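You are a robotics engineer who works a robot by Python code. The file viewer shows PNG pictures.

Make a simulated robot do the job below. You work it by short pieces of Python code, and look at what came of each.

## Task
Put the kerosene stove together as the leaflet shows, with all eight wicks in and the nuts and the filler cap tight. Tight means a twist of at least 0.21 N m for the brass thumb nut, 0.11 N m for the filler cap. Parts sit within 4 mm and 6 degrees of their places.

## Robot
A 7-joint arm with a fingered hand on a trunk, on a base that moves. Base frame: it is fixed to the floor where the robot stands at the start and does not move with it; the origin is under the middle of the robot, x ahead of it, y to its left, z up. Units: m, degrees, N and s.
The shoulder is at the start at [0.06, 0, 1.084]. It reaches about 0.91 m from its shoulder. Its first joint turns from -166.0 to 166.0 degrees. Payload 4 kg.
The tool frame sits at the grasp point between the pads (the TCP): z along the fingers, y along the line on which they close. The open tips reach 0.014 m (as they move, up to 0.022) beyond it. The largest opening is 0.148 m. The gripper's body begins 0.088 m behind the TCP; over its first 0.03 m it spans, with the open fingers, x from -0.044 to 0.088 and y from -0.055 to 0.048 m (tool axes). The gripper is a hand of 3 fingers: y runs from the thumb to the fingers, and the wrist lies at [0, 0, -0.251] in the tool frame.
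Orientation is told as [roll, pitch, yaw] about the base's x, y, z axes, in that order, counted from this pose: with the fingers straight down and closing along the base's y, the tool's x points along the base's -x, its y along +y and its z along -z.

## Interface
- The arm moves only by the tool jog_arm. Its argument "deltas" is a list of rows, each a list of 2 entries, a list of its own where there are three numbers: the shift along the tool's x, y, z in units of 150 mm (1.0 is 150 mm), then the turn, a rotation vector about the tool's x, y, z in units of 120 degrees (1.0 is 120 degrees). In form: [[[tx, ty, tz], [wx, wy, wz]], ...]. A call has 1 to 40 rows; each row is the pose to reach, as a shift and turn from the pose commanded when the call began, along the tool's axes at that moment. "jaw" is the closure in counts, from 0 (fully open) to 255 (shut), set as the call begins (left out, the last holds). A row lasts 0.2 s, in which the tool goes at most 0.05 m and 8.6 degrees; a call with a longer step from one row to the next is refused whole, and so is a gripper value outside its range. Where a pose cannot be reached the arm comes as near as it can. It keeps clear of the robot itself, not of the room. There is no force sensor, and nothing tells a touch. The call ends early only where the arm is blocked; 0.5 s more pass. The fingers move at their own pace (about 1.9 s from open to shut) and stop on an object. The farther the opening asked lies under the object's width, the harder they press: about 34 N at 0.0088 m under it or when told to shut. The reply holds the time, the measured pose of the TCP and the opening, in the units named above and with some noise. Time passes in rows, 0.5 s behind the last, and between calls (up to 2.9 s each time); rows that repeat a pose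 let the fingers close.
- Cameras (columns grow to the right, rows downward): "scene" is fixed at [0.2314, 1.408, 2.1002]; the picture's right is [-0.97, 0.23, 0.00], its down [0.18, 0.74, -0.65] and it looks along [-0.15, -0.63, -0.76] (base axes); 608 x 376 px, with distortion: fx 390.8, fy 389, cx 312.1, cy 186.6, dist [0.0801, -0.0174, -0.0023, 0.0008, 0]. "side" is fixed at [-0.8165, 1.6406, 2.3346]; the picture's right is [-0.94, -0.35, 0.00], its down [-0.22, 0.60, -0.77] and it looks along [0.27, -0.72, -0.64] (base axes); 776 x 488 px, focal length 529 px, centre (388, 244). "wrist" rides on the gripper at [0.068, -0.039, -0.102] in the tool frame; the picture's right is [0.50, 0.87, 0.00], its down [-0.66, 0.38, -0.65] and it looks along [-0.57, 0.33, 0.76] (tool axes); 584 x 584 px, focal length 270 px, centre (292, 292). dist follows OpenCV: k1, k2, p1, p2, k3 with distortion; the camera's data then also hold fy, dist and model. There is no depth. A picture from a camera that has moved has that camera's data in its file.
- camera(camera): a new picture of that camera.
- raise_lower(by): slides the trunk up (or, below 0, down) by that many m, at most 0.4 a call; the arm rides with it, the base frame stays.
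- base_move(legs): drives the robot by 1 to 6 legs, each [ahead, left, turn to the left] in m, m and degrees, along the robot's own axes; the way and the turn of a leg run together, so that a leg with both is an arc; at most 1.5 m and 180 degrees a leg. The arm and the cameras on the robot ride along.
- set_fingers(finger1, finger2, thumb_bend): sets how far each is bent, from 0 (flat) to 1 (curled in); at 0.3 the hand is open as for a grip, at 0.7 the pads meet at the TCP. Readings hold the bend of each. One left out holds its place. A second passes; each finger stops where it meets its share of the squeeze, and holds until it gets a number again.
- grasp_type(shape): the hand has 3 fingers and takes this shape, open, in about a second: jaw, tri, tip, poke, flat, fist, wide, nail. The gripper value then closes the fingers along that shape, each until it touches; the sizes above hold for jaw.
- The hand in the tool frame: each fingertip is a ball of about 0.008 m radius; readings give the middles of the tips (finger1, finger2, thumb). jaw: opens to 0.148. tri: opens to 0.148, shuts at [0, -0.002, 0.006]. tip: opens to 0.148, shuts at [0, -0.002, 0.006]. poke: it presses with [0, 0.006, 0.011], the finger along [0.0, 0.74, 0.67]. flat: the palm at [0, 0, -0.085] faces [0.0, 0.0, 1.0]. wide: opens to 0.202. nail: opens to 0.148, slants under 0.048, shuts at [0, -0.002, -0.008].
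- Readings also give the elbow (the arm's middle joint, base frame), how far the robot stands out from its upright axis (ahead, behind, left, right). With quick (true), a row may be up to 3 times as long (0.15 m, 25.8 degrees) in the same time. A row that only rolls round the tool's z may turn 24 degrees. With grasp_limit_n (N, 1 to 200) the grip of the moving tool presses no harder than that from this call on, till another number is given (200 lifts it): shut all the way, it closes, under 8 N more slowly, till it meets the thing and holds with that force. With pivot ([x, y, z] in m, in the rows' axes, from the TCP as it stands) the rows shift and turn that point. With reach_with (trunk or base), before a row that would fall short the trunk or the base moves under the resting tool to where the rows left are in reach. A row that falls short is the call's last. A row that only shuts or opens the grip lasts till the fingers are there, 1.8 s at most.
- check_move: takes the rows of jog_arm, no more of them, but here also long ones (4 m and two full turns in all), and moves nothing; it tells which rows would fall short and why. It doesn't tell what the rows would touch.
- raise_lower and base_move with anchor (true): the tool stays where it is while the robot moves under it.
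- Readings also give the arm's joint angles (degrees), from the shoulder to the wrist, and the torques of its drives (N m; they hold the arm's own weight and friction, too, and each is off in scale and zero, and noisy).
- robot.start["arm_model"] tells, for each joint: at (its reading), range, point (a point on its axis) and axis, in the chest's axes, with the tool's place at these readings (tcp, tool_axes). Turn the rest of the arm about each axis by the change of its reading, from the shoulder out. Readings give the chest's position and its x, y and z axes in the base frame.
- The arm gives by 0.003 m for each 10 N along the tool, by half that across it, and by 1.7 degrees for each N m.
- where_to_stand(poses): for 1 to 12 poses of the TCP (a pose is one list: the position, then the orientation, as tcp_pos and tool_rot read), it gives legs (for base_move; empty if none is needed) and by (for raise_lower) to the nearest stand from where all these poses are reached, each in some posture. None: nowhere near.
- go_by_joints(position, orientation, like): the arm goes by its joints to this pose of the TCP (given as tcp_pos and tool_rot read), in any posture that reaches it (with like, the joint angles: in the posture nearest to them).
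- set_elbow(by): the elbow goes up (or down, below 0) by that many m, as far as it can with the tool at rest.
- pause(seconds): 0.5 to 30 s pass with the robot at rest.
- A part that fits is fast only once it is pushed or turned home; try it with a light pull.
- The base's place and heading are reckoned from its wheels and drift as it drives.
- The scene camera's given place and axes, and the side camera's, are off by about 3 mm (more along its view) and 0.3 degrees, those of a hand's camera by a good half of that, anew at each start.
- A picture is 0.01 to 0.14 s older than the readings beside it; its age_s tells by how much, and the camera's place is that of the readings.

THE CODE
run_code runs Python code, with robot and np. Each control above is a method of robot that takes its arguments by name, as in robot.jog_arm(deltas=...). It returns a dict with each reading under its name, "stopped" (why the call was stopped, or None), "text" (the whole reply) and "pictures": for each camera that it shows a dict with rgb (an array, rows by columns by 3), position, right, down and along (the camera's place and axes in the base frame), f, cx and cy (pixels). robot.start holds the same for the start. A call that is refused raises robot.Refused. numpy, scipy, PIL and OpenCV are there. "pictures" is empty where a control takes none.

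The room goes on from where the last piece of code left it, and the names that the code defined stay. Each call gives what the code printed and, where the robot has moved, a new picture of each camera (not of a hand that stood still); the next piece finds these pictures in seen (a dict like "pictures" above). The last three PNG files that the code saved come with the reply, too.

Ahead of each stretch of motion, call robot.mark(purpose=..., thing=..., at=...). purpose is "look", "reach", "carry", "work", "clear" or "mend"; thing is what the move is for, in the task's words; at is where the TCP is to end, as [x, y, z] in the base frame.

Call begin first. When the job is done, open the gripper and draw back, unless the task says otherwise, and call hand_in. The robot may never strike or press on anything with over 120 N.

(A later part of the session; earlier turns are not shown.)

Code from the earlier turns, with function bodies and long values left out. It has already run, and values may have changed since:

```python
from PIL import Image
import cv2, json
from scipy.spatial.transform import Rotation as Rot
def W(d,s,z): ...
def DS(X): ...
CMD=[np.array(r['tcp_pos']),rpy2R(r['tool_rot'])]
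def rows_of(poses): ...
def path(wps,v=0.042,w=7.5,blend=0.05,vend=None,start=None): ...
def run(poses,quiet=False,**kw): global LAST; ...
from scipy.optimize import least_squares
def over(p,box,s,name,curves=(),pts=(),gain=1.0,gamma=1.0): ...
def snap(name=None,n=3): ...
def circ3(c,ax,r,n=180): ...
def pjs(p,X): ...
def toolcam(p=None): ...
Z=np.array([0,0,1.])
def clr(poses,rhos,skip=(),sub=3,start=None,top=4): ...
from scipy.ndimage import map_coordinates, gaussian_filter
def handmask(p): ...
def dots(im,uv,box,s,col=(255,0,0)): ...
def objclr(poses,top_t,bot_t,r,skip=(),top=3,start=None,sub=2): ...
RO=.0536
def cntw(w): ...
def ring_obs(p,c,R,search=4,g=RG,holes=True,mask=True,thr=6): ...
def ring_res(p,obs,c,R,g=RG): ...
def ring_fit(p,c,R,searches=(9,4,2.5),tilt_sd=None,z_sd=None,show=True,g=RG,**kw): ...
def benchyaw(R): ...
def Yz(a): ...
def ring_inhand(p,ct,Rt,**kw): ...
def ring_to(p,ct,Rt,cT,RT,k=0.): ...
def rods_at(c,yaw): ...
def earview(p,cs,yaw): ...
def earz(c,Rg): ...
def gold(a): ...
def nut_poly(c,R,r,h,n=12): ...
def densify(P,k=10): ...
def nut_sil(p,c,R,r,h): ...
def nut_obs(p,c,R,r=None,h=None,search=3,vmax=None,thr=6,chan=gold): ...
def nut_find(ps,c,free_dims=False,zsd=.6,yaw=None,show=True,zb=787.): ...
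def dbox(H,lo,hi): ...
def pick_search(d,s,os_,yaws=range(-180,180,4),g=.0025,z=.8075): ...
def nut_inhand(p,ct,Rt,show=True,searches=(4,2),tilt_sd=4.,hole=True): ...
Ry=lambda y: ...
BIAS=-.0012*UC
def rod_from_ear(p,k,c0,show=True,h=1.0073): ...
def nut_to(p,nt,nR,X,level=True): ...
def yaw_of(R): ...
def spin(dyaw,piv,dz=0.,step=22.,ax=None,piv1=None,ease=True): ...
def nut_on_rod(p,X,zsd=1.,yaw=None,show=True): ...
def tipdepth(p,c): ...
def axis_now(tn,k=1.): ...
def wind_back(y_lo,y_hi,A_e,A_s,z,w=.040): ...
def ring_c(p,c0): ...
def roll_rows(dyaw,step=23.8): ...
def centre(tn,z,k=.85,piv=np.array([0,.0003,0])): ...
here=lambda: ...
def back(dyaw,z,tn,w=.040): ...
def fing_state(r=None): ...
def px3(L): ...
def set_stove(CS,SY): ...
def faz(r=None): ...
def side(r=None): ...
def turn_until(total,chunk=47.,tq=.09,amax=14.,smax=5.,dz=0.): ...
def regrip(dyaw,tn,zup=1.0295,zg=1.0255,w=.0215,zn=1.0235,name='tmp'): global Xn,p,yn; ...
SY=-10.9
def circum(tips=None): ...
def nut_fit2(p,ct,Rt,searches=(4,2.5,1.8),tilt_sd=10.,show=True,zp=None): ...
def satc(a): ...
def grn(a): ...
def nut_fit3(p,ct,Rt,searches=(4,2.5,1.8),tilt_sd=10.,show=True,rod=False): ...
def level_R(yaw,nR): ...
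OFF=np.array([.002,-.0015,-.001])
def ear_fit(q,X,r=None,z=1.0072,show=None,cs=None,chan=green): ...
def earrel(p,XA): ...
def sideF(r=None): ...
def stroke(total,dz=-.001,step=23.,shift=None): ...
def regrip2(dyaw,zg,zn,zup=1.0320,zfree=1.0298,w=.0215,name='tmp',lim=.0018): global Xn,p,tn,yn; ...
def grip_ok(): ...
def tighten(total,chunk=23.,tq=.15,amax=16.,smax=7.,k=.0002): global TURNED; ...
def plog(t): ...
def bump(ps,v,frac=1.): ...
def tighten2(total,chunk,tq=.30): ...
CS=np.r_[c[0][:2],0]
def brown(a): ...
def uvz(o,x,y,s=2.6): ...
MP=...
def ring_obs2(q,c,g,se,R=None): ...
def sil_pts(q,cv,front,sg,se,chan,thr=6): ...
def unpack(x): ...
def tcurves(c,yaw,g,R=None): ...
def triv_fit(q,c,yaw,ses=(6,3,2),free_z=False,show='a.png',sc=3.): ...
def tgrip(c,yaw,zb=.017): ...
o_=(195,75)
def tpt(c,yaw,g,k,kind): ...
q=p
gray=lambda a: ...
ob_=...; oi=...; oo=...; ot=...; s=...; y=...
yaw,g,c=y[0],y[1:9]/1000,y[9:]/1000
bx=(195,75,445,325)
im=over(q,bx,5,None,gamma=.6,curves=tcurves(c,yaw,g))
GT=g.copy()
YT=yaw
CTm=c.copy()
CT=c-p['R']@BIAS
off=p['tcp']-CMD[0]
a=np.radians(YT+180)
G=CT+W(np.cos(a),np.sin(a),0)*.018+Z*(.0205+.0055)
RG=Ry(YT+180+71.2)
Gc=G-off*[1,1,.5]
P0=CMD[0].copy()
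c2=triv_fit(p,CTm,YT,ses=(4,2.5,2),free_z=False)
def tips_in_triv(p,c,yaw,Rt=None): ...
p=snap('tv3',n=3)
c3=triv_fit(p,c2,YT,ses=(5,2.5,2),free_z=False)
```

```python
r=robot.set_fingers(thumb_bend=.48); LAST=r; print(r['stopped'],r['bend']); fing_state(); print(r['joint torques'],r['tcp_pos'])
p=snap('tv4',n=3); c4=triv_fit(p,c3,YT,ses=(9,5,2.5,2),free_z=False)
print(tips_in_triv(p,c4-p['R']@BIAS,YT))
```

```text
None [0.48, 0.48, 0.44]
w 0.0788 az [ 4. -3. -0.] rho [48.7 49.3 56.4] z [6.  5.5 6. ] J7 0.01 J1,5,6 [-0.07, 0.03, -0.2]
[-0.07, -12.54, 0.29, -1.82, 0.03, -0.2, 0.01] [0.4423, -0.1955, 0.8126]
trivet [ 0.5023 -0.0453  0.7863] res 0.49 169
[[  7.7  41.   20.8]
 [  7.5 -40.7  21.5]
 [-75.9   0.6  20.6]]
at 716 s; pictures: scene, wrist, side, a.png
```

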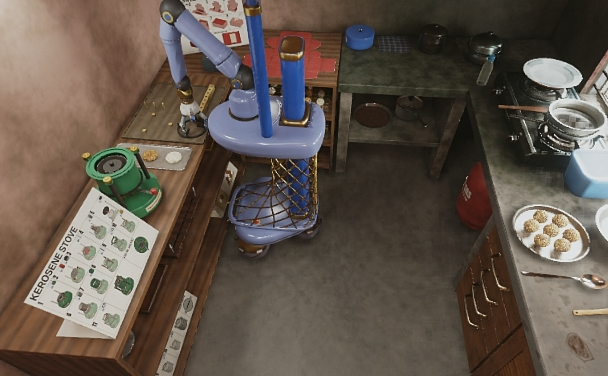

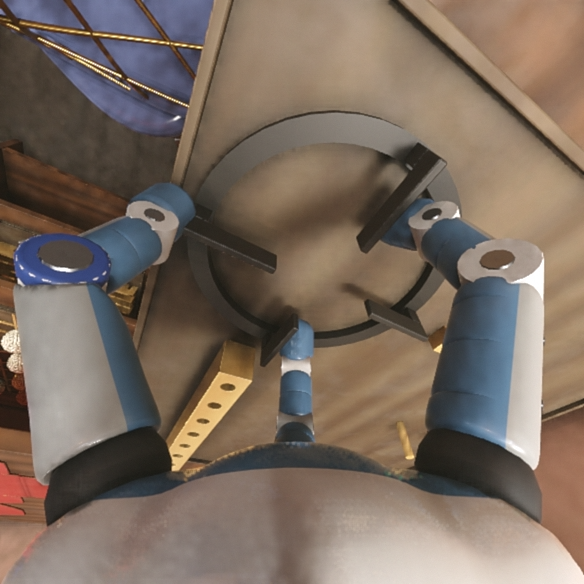

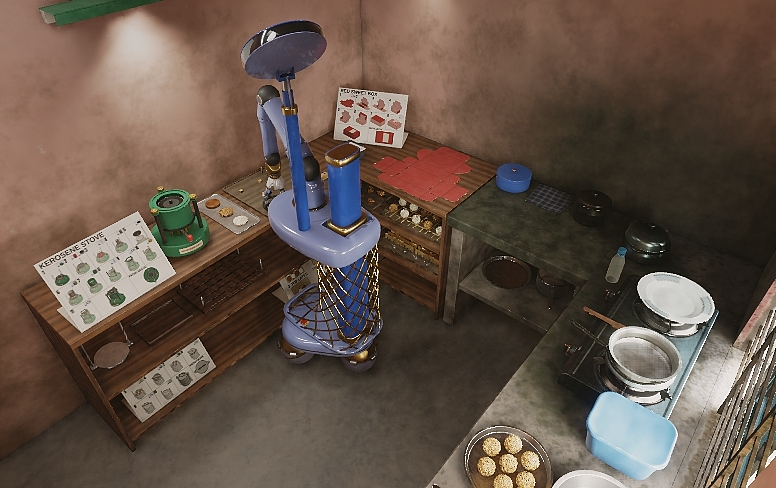

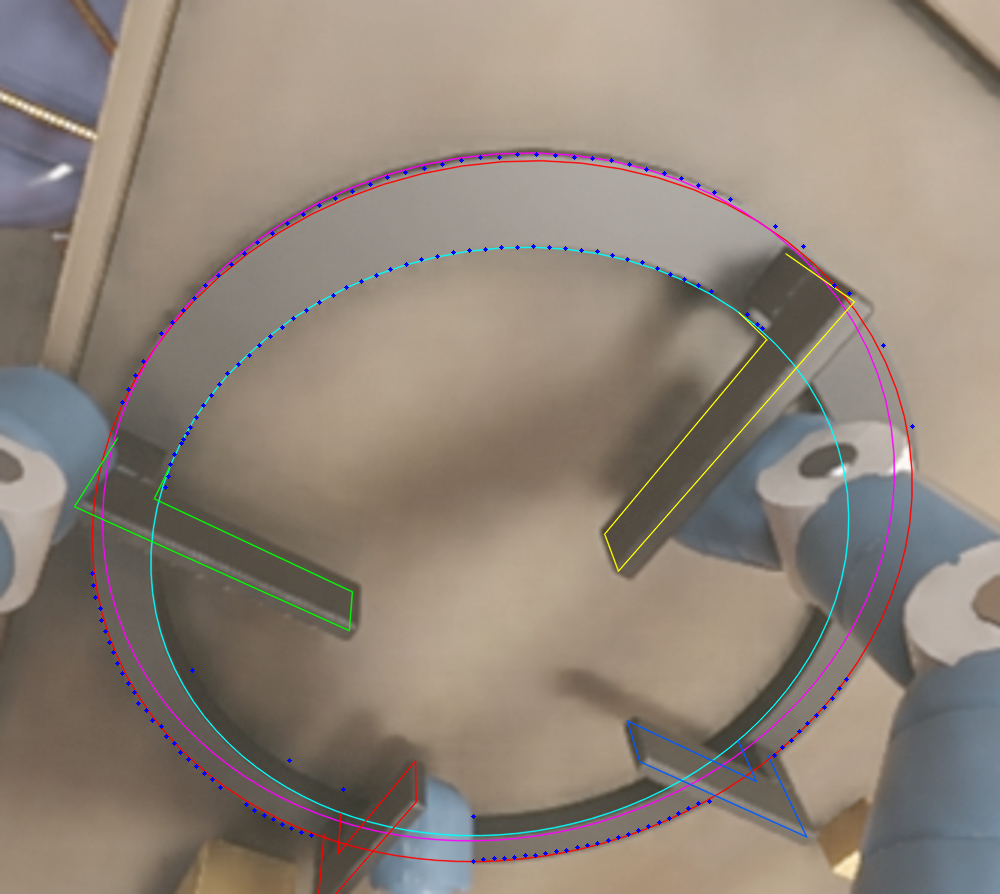

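```python
def triv_edges(g=None,n=120):
    Ro,Ri,h,ri,ro,zt,zb,rq=GT; E=[]
    a=np.linspace(0,2*np.pi,n,endpoint=False); a=a[np.abs((np.degrees(a)+45)%90-45)>5]
    U=np.c_[np.cos(a),np.sin(a),0*a]; Tn=np.c_[-np.sin(a),np.cos(a),0*a]
    for r in (Ro,Ri): E.append((U*r+[0,0,h],Tn))
    for k in range(4):
        u=np.array([np.cos(k*np.pi/2),np.sin(k*np.pi/2),0]); v=np.array([-u[1],u[0],0]); rr=np.linspace(ri+.003,rq-.004,9)
        for sg in (1,-1): E.append((rr[:,None]*u+sg*.0019*v+[0,0,zt],np.tile(u,(9,1)),sg*v,'top')); E.append((rr[:,None]*u+sg*.0019*v+[0,0,zb],np.tile(u,(9,1)),sg*v,'bot'))
    return E
def triv_inhand(p,ct,Rt,ses=(3,2,1.5),show='a.png',thr=7):
    from scipy.ndimage import gaussian_filter1d as gf
    tc=toolcam(p); m=handmask(p); x=np.zeros(6); pose=lambda x:(ct+x[:3]/1000,Rot.from_rotvec(np.radians(x[3:])).as_matrix()@Rt)
    for se in ses:
        c,R=pose(x); camo=R.T@(tc['position']-c); Ps=[];Ts=[]
        for e in triv_edges():
            if len(e)>2:
                facing_=(camo-e[0][0])@e[2]>0
                if (e[3]=='top')==facing_: continue
            Ps.append(e[0]);Ts.append(e[1])
        Ps=np.vstack(Ps);Ts=np.vstack(Ts); uv=pjs(tc,Ps@R.T+c); tt=pjs(tc,(Ps+Ts*.0005)@R.T+c)-uv; nn=np.c_[tt[:,1],-tt[:,0]]; nn/=np.linalg.norm(nn,axis=1,keepdims=True)
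        s=np.arange(-se-2,se+2.01,.1); P=uv[:,None]-.5+nn[:,None]*s[None,:,None]; img=255*(p['rgbf']/255.)**.7
        v=np.stack([gf(map_coordinates(img[...,k],[P[...,1],P[...,0]],order=3,mode='nearest'),4,axis=1) for k in range(3)],-1); f=np.linalg.norm(np.roll(v,-6,1)-np.roll(v,6,1),axis=-1)*np.exp(-(s/(2*se))**2); f[:,:20]=0; f[:,-20:]=0; j=f.argmax(1); o=P[np.arange(len(j)),j]+.5
        ok=(f.max(1)>thr)&(j>21)&(j<len(s)-22)&(o.min(1)>3)&(o.max(1)<581)&~m[np.clip(o[:,1].astype(int),0,583),np.clip(o[:,0].astype(int),0,583)]
        def fn(x):
            c,R=pose(x); e=((pjs(tc,Ps[ok]@R.T+c)-o[ok])*nn[ok]).sum(1); return np.r_[np.sign(e)*.45*np.sqrt(np.log1p((e/.45)**2)),x*.02]
        sol=least_squares(fn,x); x=sol.x
    c,R=pose(x); cw=p['tcp']+p['R']@c; Rw=p['R']@R; ex=DS(Rw[:,0])
    print('trivet',DS(cw).round(4),'tilt',np.degrees(DS(Rw[:,2])[:2]).round(2),'yaw',round(np.degrees(np.arctan2(ex[1],ex[0])),1),'in hand',(c*1000).round(1),np.degrees(R[:2,2]).round(2),'res',np.median(np.abs(sol.fun)).round(2),ok.sum())
    if show:
        bx=(160,85,480,385); im=over(tc,bx,3.6,None,gamma=.7)
        for u in pjs(tc,Ps@R.T+c): cv2.circle(im,tuple(np.round((u-bx[:2])*3.6-.5).astype(int)),2,(255,0,0),-1)
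        dots(im,o[ok],bx,3.6,(0,0,255)); Image.fromarray(im).save(show)
    return c,R
a=np.radians(YT); Rw=np.array([W(np.cos(a),np.sin(a),0),W(-np.sin(a),np.cos(a),0),Z]).T
ct0,Rt0=triv_inhand(p,p['R'].T@(c4-p['tcp']),p['R'].T@Rw,show='b.png')
robot.mark(purpose='carry',thing='trivet',at=[float(x) for x in np.r_[CS[:2],1.0332]+W(np.cos(np.radians(SY+180)),np.sin(np.radians(SY+180)),0)*.02])
P0=CMD[0].copy(); R0=CMD[1].copy()
run([(P0+[0,0,z],R0) for z in (.005,.014,.028)]); fing_state()
p=snap('tv5',n=3); ct,Rt=triv_inhand(p,ct0,Rt0,ses=(6,3,2,1.5))
```

```text
trivet [ 0.5023 -0.0447  0.7875] tilt [ 0.05 -0.11] yaw -2.4 in hand [-0.9 20.  25.7] [-0.23  0.27] res 0.18 176
t 717.1 stopped None tcp [0.4439, -0.1946, 0.8409] ds [ 0.4829 -0.0412  0.8409] rot [0.1, -0.2, -111.1] w 0.0788 bend [0.48, 0.48, 0.44]
   q [6.9, 31.3, -2.1, 140.0, 7.0, 8.6, -13.1] tau [-0.45, -11.99, -0.22, -2.25, -0.01, 0.03, 0.01] err_mm [-0.3 -0.8  0.1] trunk [-0.572, 0.018]
w 0.0788 az [ 4. -3. -0.] rho [48.7 49.3 56.4] z [6.  5.5 6. ] J7 0.01 J1,5,6 [-0.45, -0.01, 0.03]
trivet [ 0.5032 -0.0434  0.8146] tilt [ 0.62 -0.24] yaw -2.4 in hand [-0.9 20.  26.2] [-0.33  0.77] res 0.18 175
at 717 s; pictures: scene, wrist, side, b.png, a.png
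```

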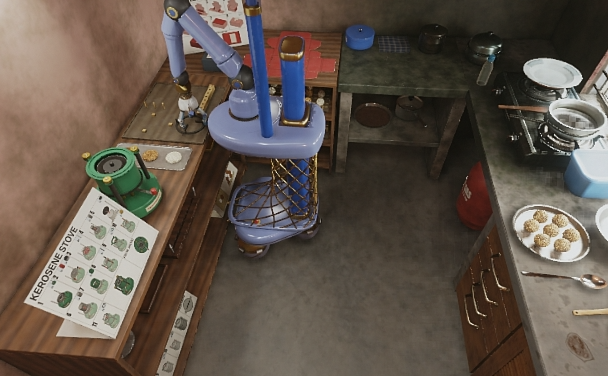

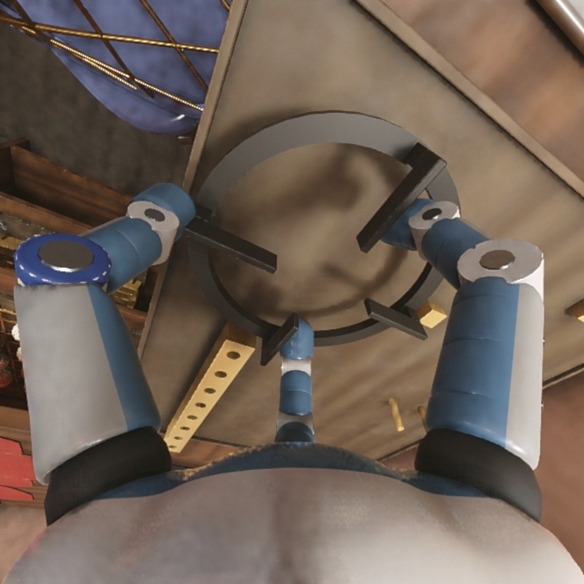

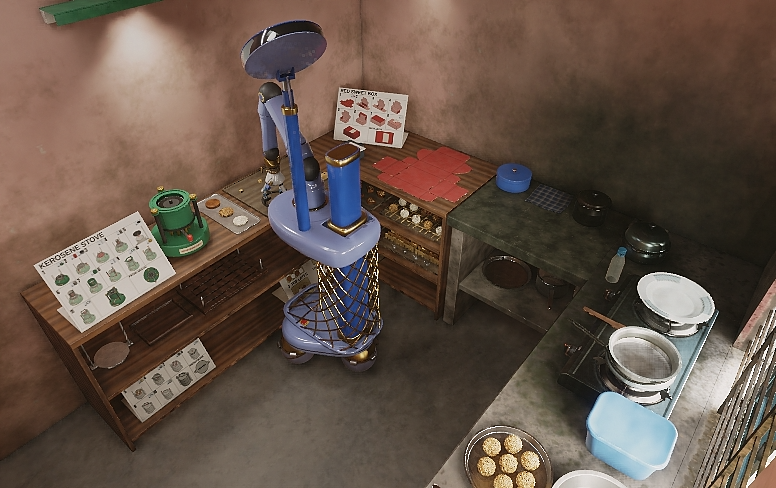

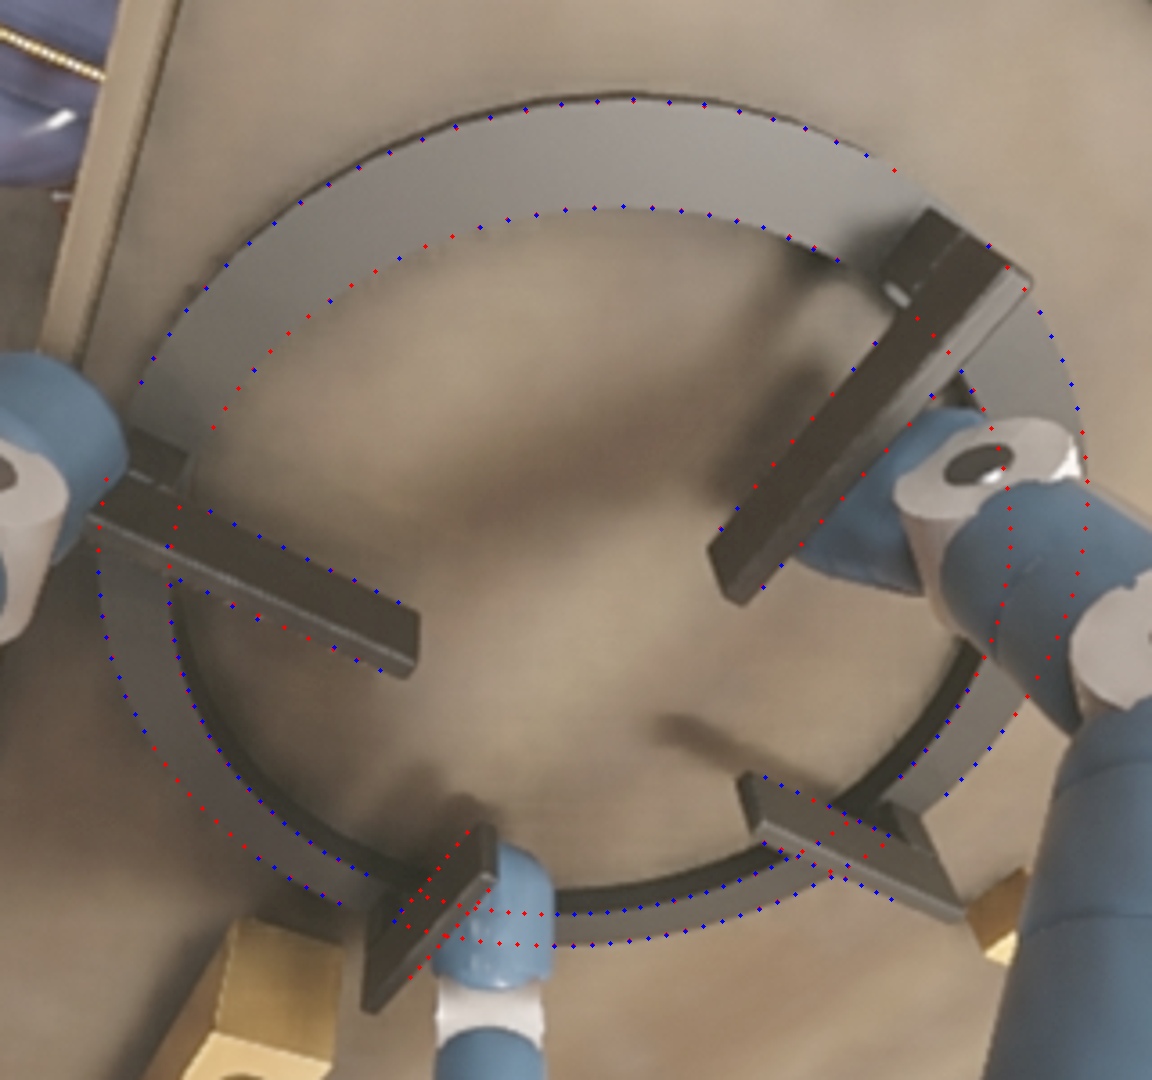

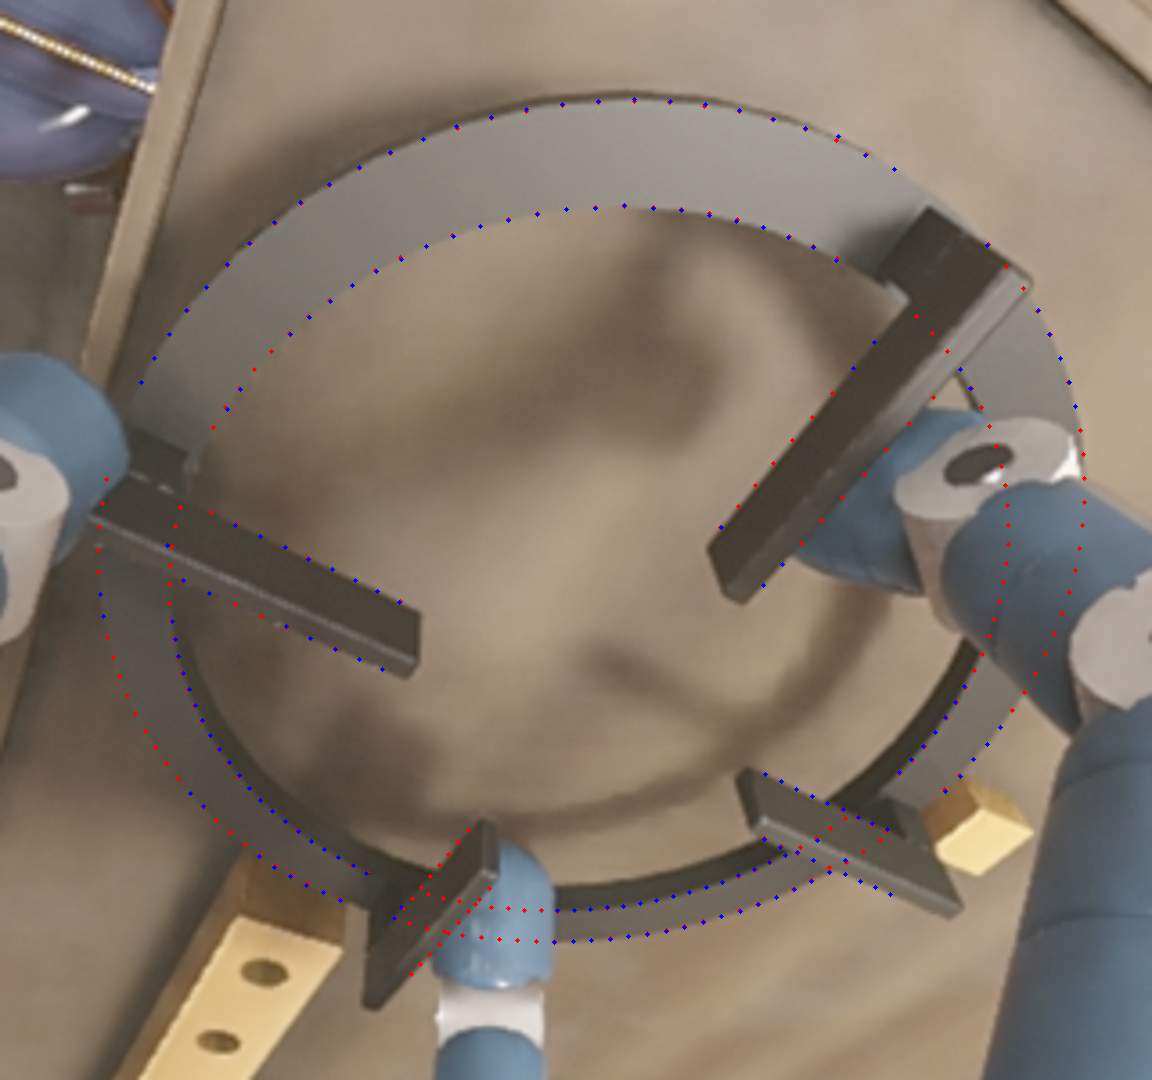

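```python
SY=-10.7; set_stove(CS,SY)
def Rbench(yaw): a=np.radians(yaw); return np.array([W(np.cos(a),np.sin(a),0),W(-np.sin(a),np.cos(a),0),Z]).T
Rg=Rbench(SY)@Rt.T; Xh=np.r_[CS[:2],1.0072+.018]; Ph=Xh-Rg@(ct-BIAS)-OFF*.5; print(DS(Ph),yaw_of(Rg))
wps=[(W(.495,-.01,.94),Ry(248)),(W(.535,.16,1.07),Ry(244)),(W(.59,.37,1.09),Rg),(Ph+[0,0,.025],Rg),(Ph,Rg)]
poses=path(wps,v=.046,w=8.,blend=.05); print(len(poses))
c1=clr(poses,[.049,.049,.057],skip=('trivet',)); c2=objclr(poses,ct+[0,0,-.028],ct,.072,skip=('trivet',))
txt=robot.check_move(deltas=rows_of(poses))['text']; print(txt)
if c1>.008 and c2>.006 and 'every row' in txt:
    run(poses); fing_state(); p=snap('tv6',n=3); ct,Rt=triv_inhand(p,ct,Rt,ses=(5,3,2,1.5))
    over(p,(120,60,520,420),3,'b.png',curves=[circ3(np.r_[CS[:2],1.0072]+p['R']@BIAS,Z,r_,200) for r_ in (.086,.0578)]+[circ3(np.r_[CS[:2],1.0119]+p['R']@BIAS,Z,r_,200) for r_ in (.0733,.0763)])
```

```text
[0.6039 0.4278 1.0517] -119.41867260289698
15
clear [('ring', 0.0246), ('flange', 0.0289), ('shield', 0.0374), ('outer', 0.0436)]
obj clear [('nutC', 0.0115), ('ring', 0.0128), ('nutA', 0.0128)]
every row is in reach
fingertips at the last pose, as now bent (base frame): [[0.753, 0.232, 1.045], [0.712, 0.161, 1.046], [0.659, 0.238, 1.044]]
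t 720.5 stopped None tcp [0.7088, 0.21, 1.0512] ds [0.6033 0.4272 1.0512] rot [0.4, -0.4, -119.4] w 0.0788 bend [0.48, 0.48, 0.44]
   q [-43.8, 46.0, 5.0, 58.0, -4.3, 76.2, 59.0] tau [-0.62, -20.87, 0.55, -7.24, -0.03, -0.06, 0.01] err_mm [-0.8 -0.3 -0.5] trunk [-0.572, 0.018]
w 0.0788 az [ 4. -3. -0.] rho [48.7 49.3 56.4] z [6.  5.5 6. ] J7 0.01 J1,5,6 [-0.62, -0.03, -0.06]
trivet [0.6229 0.4235 1.0247] tilt [ 0.75 -0.28] yaw -10.6 in hand [-0.9 20.3 27.1] [-0.54  1.21] res 0.19 169
at 720 s; pictures: scene, wrist, side, a.png, b.png
```

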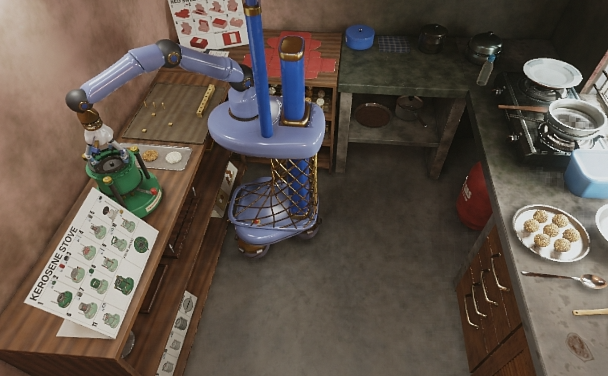

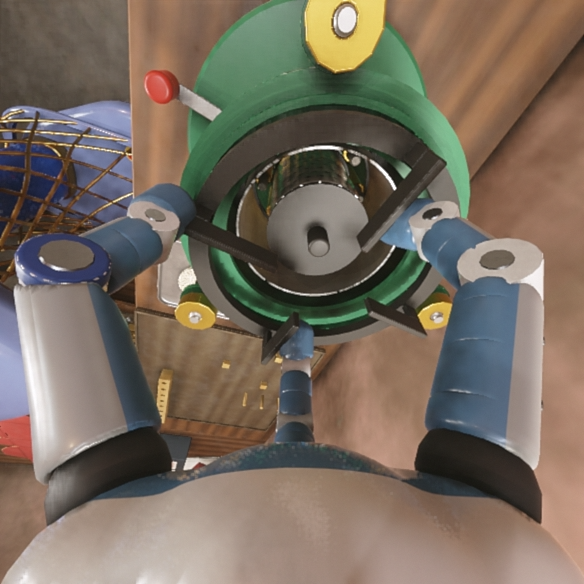

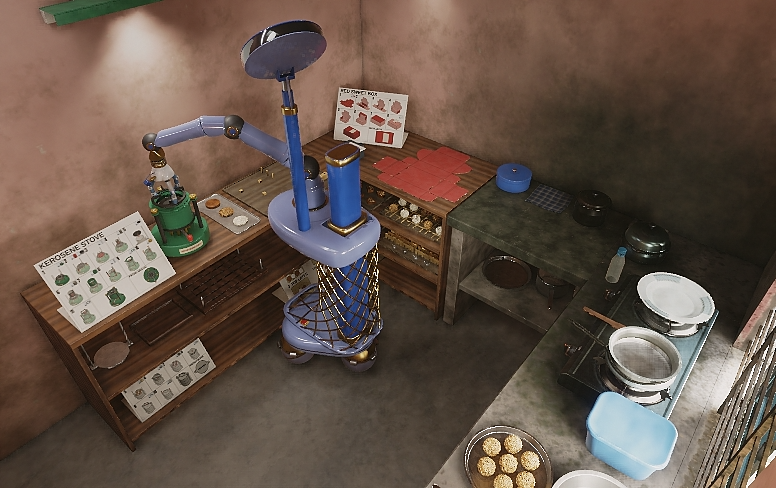

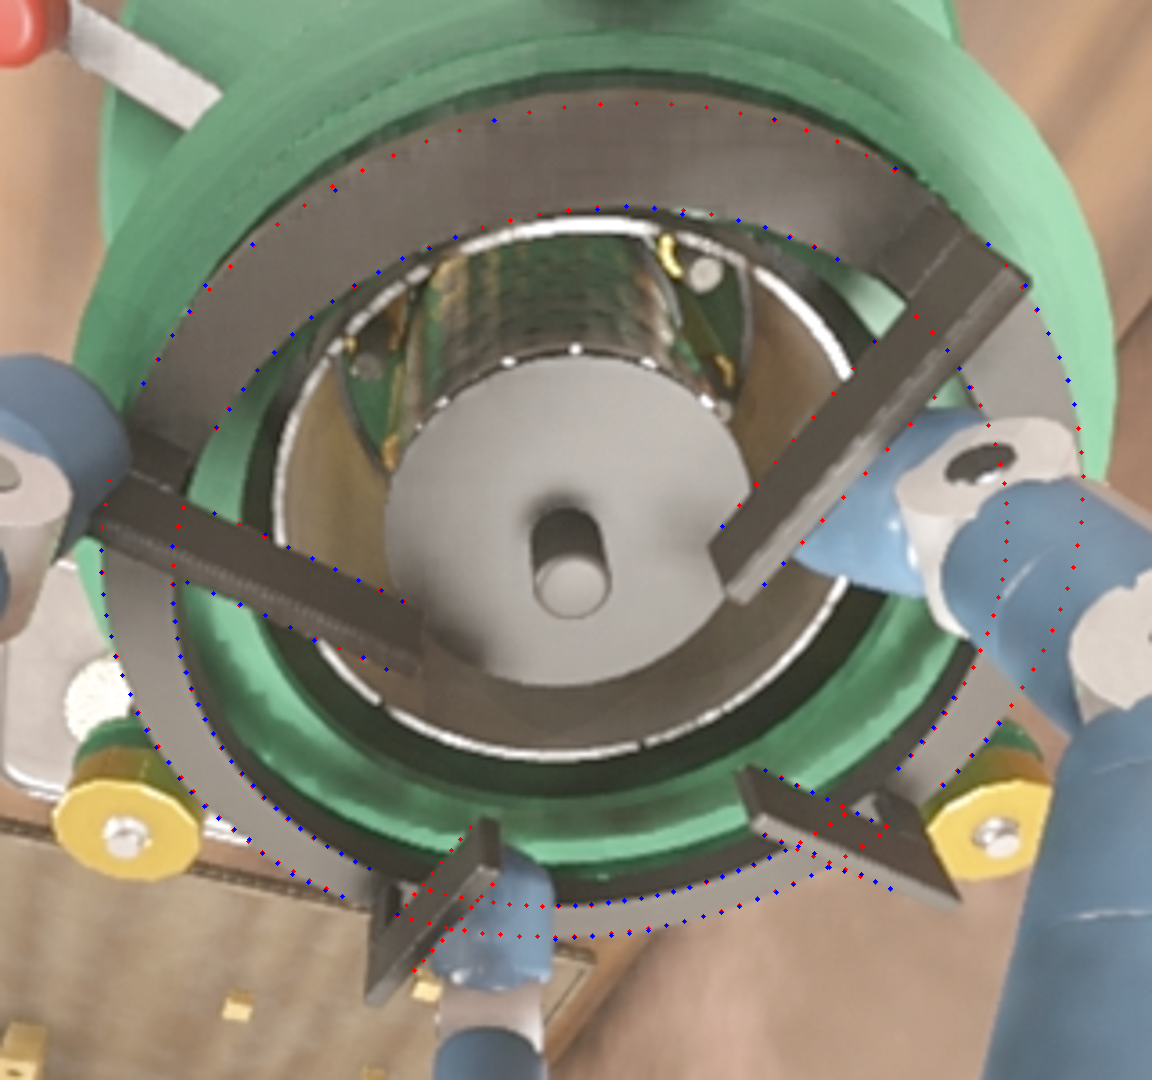

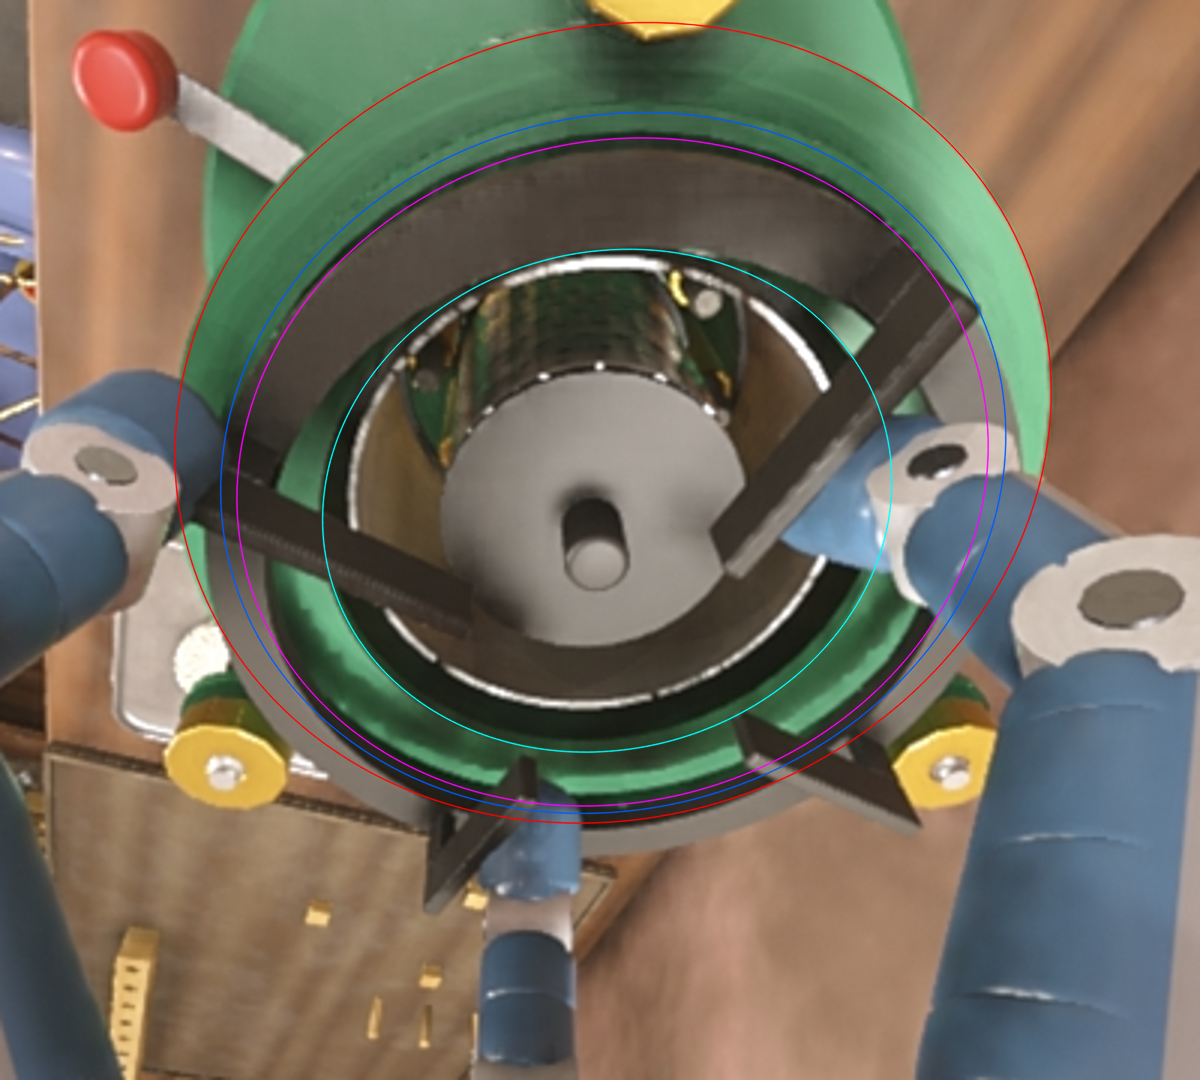

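```python
def triv_mask(p,ct,Rt,grow=2):
    tc=toolcam(p); Ro,Ri,h,ri,ro,zt,zb,rq=GT; m=np.zeros((584,584),np.uint8); pr=lambda X:np.round(pjs(tc,X@Rt.T+ct)*16-8).astype(np.int32)
    a=np.linspace(0,2*np.pi,73)
    for a0,a1 in zip(a[:-1],a[1:]):
        X=np.array([[r*np.cos(t),r*np.sin(t),z] for r in (Ro,Ri) for t in (a0,a1) for z in (0,h)]); cv2.fillConvexPoly(m,cv2.convexHull(pr(X)),1,8,4)
    for k in range(4):
        u=np.array([np.cos(k*np.pi/2),np.sin(k*np.pi/2),0]); v=np.array([-u[1],u[0],0])
        for r0,z0 in ((ri,zb),(rq,h)): X=np.array([u*r+v*t+[0,0,z] for r in (r0,ro) for t in (-.002,.002) for z in (z0,zt)]); cv2.fillConvexPoly(m,cv2.convexHull(pr(X)),1,8,4)
    return cv2.dilate(m,np.ones((2*grow+1,)*2,np.uint8))>0
def seat_fit(p,C0,mask,ses=(5,3,2),show='b.png',zw=.3):
    from scipy.ndimage import gaussian_filter1d as gf
    m=mask|handmask(p); x=C0*1000.; img=255*(p['rgbf']/255.)**.7
    a=np.linspace(0,2*np.pi,200,endpoint=False); U=np.c_[np.cos(a),np.sin(a),0*a]; Tn=np.c_[-np.sin(a),np.cos(a),0*a]
    for se in ses:
        C=x/1000; Ps=[];Ts=[]; ears=np.array(rods_at(C,SY))+[0,0,C[2]]
        for r,dz,side_ in ((.086,0,'o'),(.0578,0,'i'),(.0733,.0047,'b'),(RO,-.0141,'s')):
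            X=U*r+[0,0,dz]; out=((p['position']-C-X)*U).sum(1)
            if side_=='o': k=(out<-.004)&(np.linalg.norm((X+C)[:,None]-ears[None],axis=2).min(1)>.024)
            elif side_=='s': continue
            else: k=out<-.004
            Ps.append(X[k]);Ts.append(Tn[k])
        Ps=np.vstack(Ps);Ts=np.vstack(Ts); uv=pjs(p,Ps+C); tt=pjs(p,Ps+Ts*.0005+C)-uv; nn=np.c_[tt[:,1],-tt[:,0]]; nn/=np.linalg.norm(nn,axis=1,keepdims=True)
        s=np.arange(-se-2,se+2.01,.1); P=uv[:,None]-.5+nn[:,None]*s[None,:,None]
        v=np.stack([gf(map_coordinates(img[...,k],[P[...,1],P[...,0]],order=3,mode='nearest'),4,axis=1) for k in range(3)],-1); f=np.linalg.norm(np.roll(v,-6,1)-np.roll(v,6,1),axis=-1)*np.exp(-(s/(2*se))**2); f[:,:20]=0; f[:,-20:]=0; j=f.argmax(1); o=P[np.arange(len(j)),j]+.5
        mm=lambda o:m[np.clip(o[:,1].astype(int),0,583),np.clip(o[:,0].astype(int),0,583)]
        ok=(f.max(1)>9)&(j>21)&(j<len(s)-22)&(o.min(1)>3)&(o.max(1)<581)&~mm(o)&~mm(uv)
        def fn(x): e=((pjs(p,Ps[ok]+x/1000)-o[ok])*nn[ok]).sum(1); return np.r_[np.sign(e)*.45*np.sqrt(np.log1p((e/.45)**2)),(x[2]-C0[2]*1000)*zw]
        sol=least_squares(fn,x); x=sol.x
    C=x/1000; print('seat',DS(C).round(4),'res',np.median(np.abs(sol.fun)).round(2),ok.sum())
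    if show:
        bx=(150,50,490,370); im=over(p,bx,3.4,None,gamma=.8,curves=[circ3(X_+[0,0,C[2]+.0191],Z,.003,30) for X_ in rods_at(C,SY)])
        for u in pjs(p,Ps+C): cv2.circle(im,tuple(np.round((u-bx[:2])*3.4-.5).astype(int)),1,(255,0,0),-1)
        dots(im,o[ok],bx,3.4,(0,0,255)); Image.fromarray(im).save(show)
    return C
Cm=seat_fit(p,np.r_[CS[:2],1.0072]+p['R']@BIAS,triv_mask(p,ct,Rt))
cw=p['tcp']+p['R']@ct; print('seat - trivet mm',DS(Cm-cw)*1000)
```

```text
seat [0.6243 0.4228 1.0074] res 0.08 120
seat - trivet mm [  1.4687  -0.7073 -17.2758]
at 720 s; pictures: b.png
```

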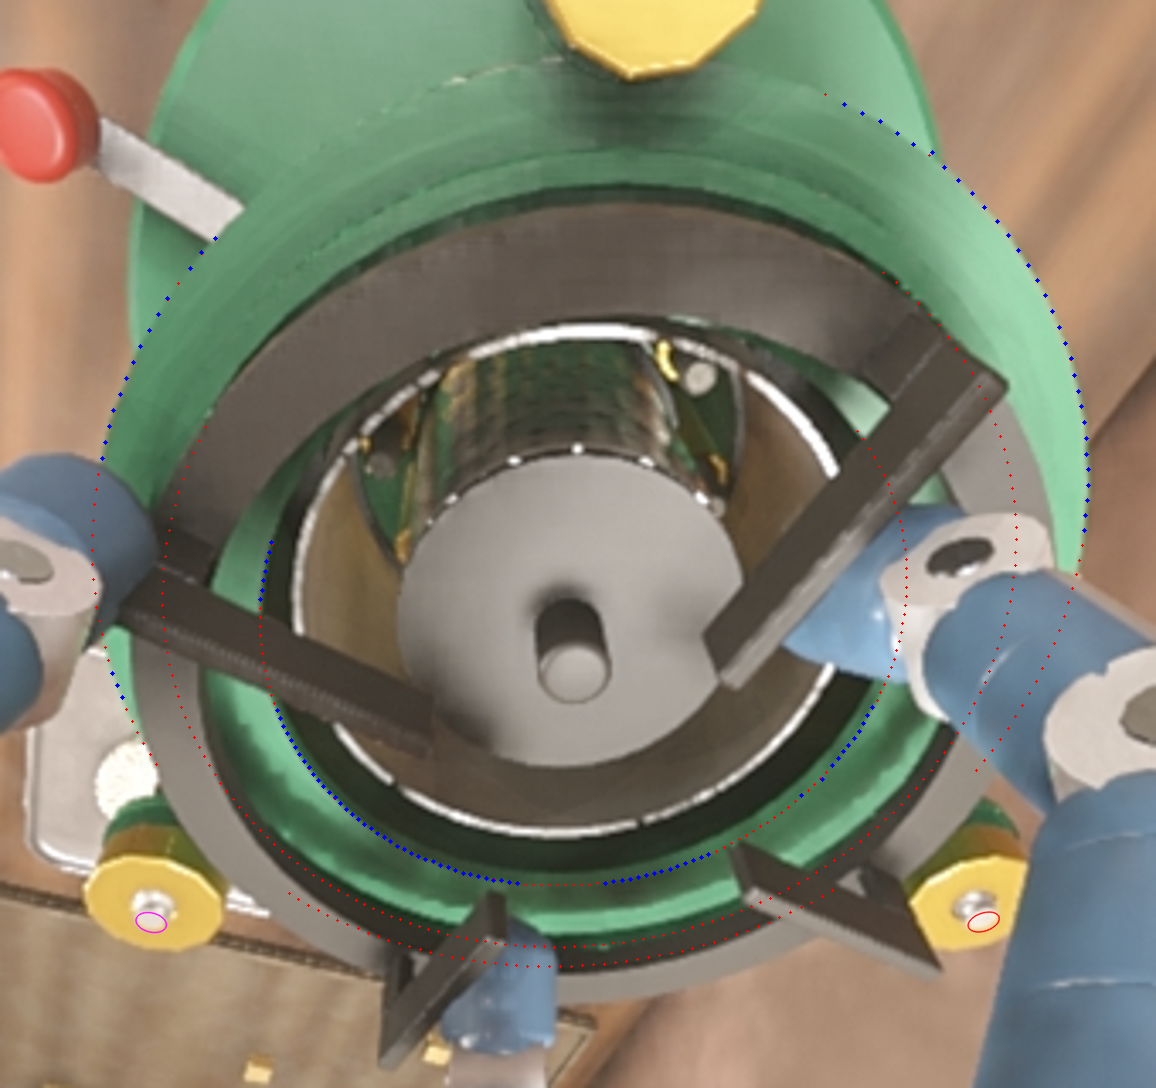

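```python
def triv_to(p,ct,Rt,X,lev=1.):
    c=p['tcp']+p['R']@ct; ax=p['R']@Rt[:,2]; dR=Rot.from_rotvec(np.cross(ax,Z)*lev).as_matrix(); Rc=dR@CMD[1]; cc=CMD[0]+CMD[1]@ct
    return (cc+(X-c)-Rc@ct,Rc)
T=triv_to(p,ct,Rt,Cm+[0,0,.0075]); P0=CMD[0].copy()
run([(np.r_[T[0][:2],(P0[2]+T[0][2])/2],T[1]),T]); fing_state()
p=snap('tv7',n=3); ct,Rt=triv_inhand(p,ct,Rt,ses=(3,2,1.5)); Cm=seat_fit(p,Cm,triv_mask(p,ct,Rt),ses=(3,2))
cw=p['tcp']+p['R']@ct; print('seat - trivet mm',DS(Cm-cw)*1000)
```

```text
t 721.3 stopped None tcp [0.7092, 0.21, 1.0407] ds [0.6037 0.4273 1.0407] rot [1.6, -0.7, -119.5] w 0.0788 bend [0.48, 0.48, 0.44]
   q [-44.3, 46.1, 4.4, 59.8, -5.1, 74.0, 59.5] tau [0.53, -21.02, 0.63, -7.29, 0.0, 0.01, -0.06] err_mm [-1.2  0.6 -0.9] trunk [-0.572, 0.018]
w 0.0788 az [ 4. -3. -0.] rho [48.7 49.3 56.4] z [6.  5.5 6. ] J7 -0.06 J1,5,6 [0.53, 0.0, 0.01]
trivet [0.6249 0.4219 1.0148] tilt [-0.25  0.3 ] yaw -10.6 in hand [-0.7 20.2 27. ] [-0.49  1.29] res 0.24 181
seat [0.6245 0.4227 1.0075] res 0.1 146
seat - trivet mm [-0.3155  0.871  -7.3572]
at 721 s; pictures: scene, wrist, side, a.png, b.png
```

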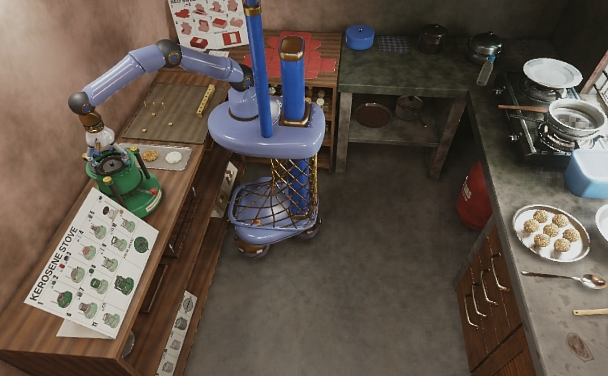

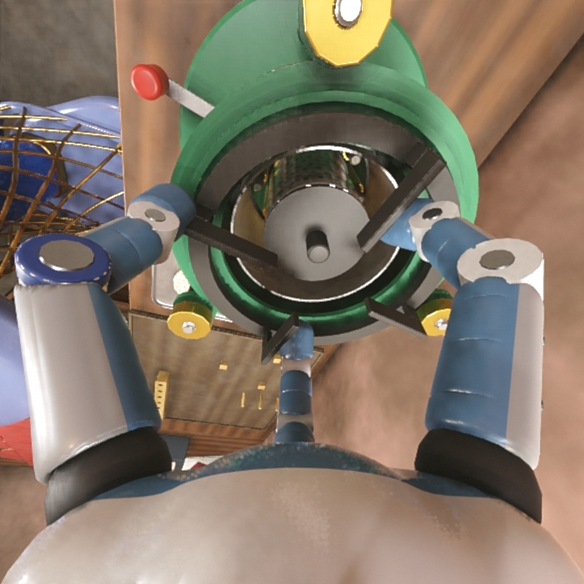

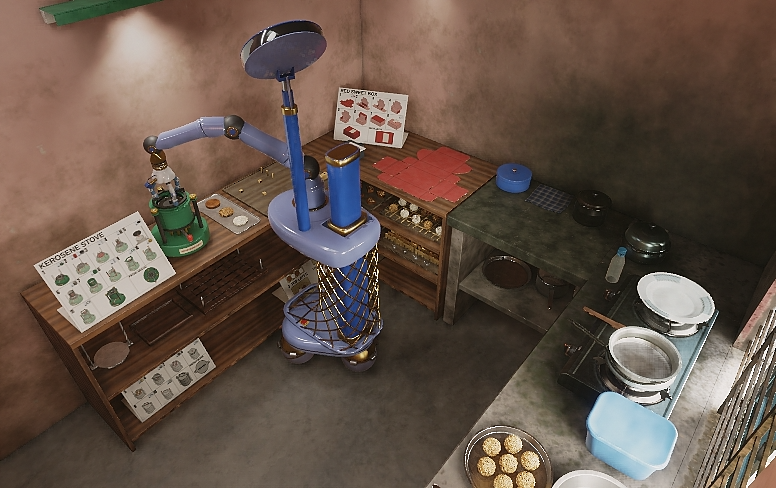

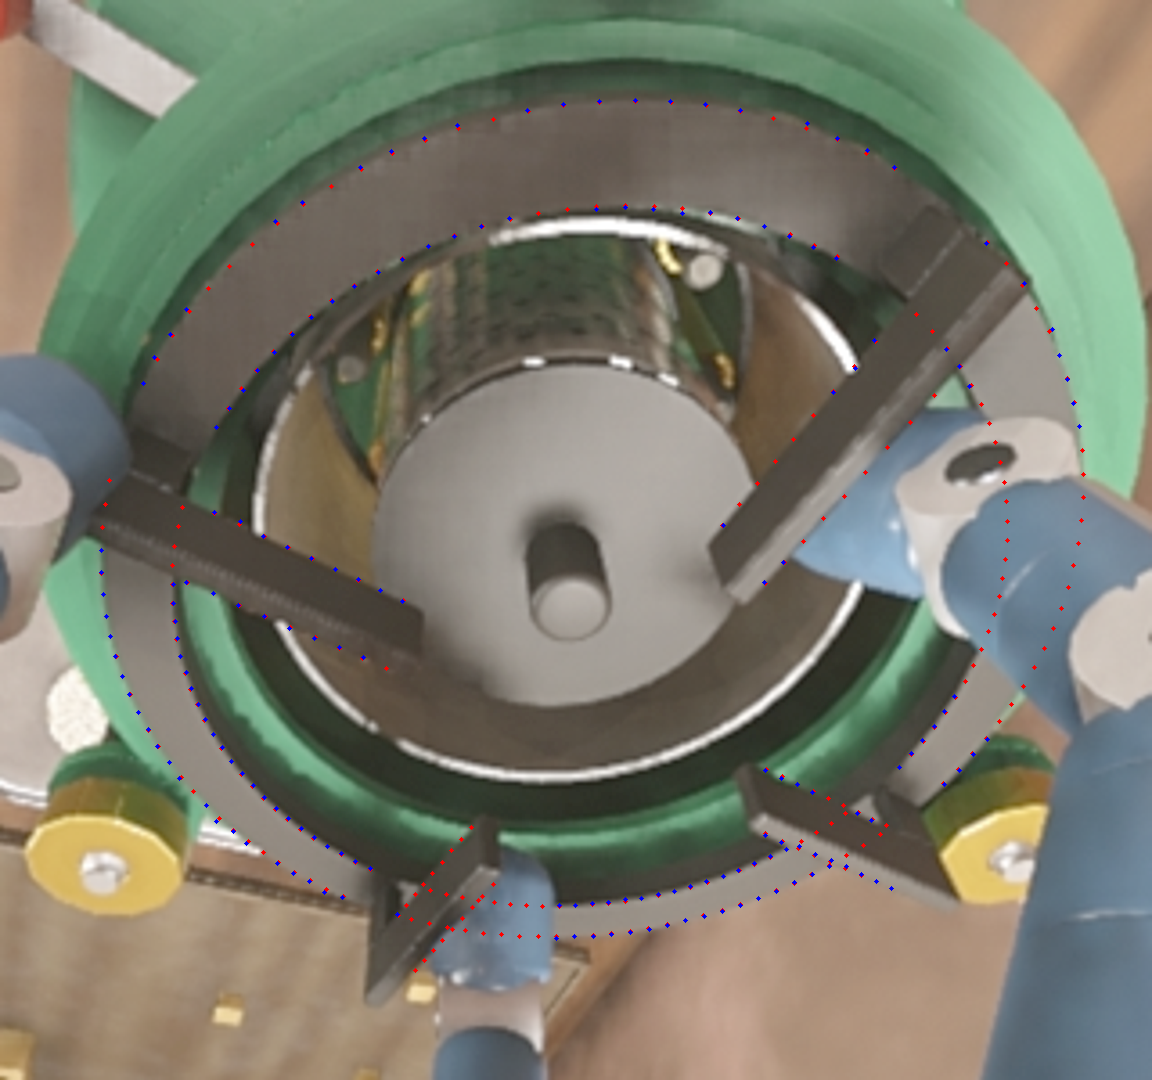

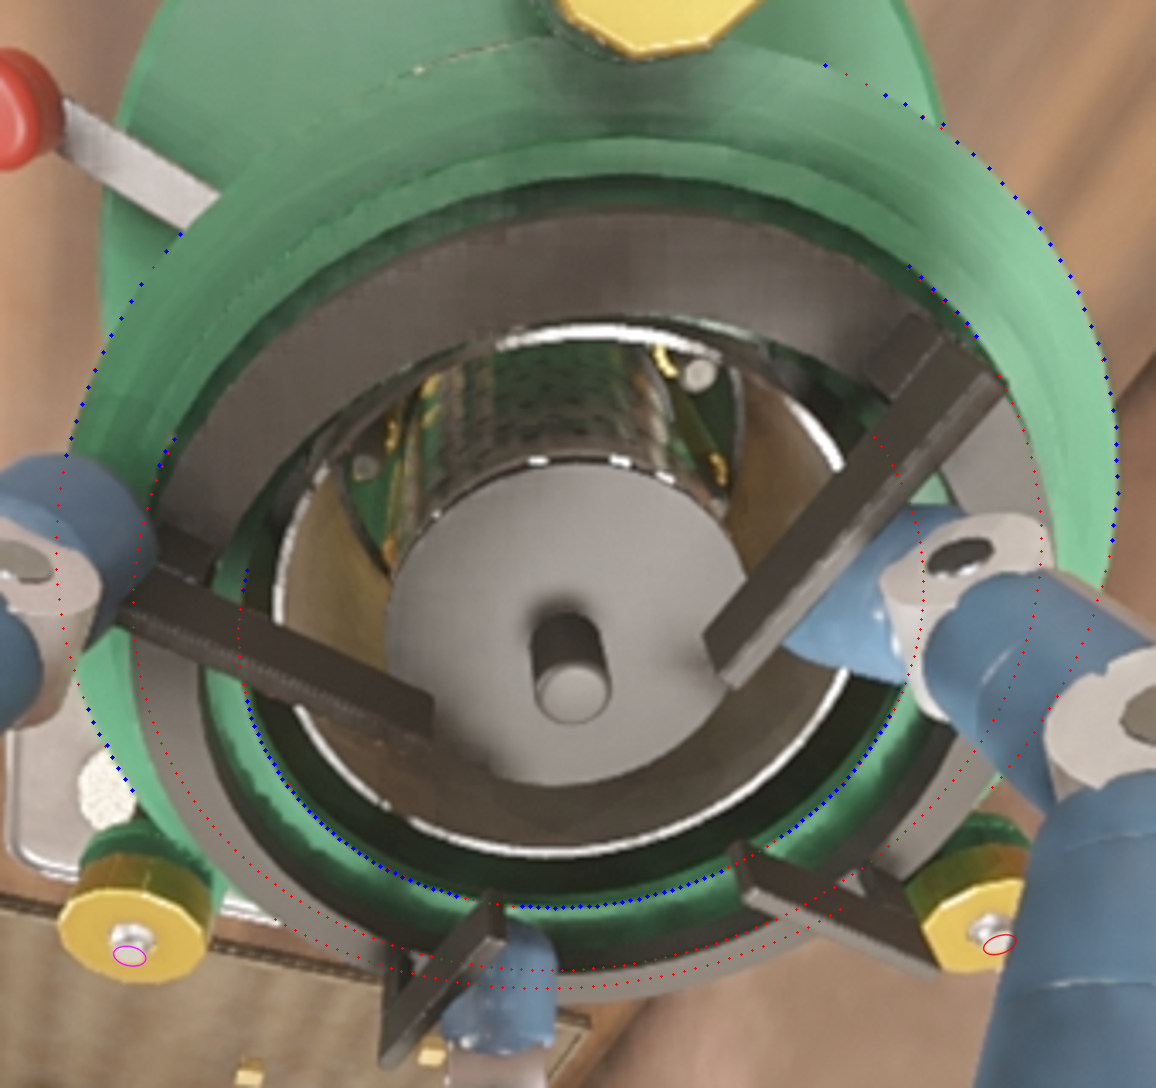

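```python
T=triv_to(p,ct,Rt,Cm+[0,0,.0002],lev=.5); P0=CMD[0].copy()
run([(np.r_[T[0][:2],P0[2]-z],T[1]) for z in (.001,.003,.005)]+[T]); fing_state(); print(DS(sideF()))
p=snap('tv8',n=3); ct,Rt=triv_inhand(p,ct,Rt,ses=(3,2,1.5)); Cm=seat_fit(p,Cm,triv_mask(p,ct,Rt),ses=(3,2))
cw=p['tcp']+p['R']@ct; print('seat - trivet mm',DS(Cm-cw)*1000)
```

```text
t 722.4 stopped None tcp [0.7101, 0.2097, 1.0329] ds [0.6046 0.4274 1.0329] rot [1.3, -0.3, -119.5] w 0.0788 bend [0.48, 0.48, 0.44]
   q [-44.0, 46.1, 4.6, 60.9, -4.8, 72.6, 59.2] tau [0.14, -20.46, 0.52, -6.54, 0.01, -0.01, -0.05] err_mm [-0.4 -0.6 -1.6] trunk [-0.572, 0.018]
w 0.0788 az [ 4. -3. -0.] rho [48.7 49.3 56.4] z [6.  5.5 6. ] J7 -0.05 J1,5,6 [0.14, 0.01, -0.01]
[0.3047 0.0476 0.    ]
trivet [0.6253 0.4222 1.0074] tilt [ 0.21 -0.11] yaw -10.6 in hand [-0.7 20.2 26.9] [-0.36  1.54] res 0.2 192
seat [0.6249 0.4228 1.0067] res 0.16 180
seat - trivet mm [-0.4658  0.6031 -0.7059]
at 722 s; pictures: scene, wrist, side, a.png, b.png
```

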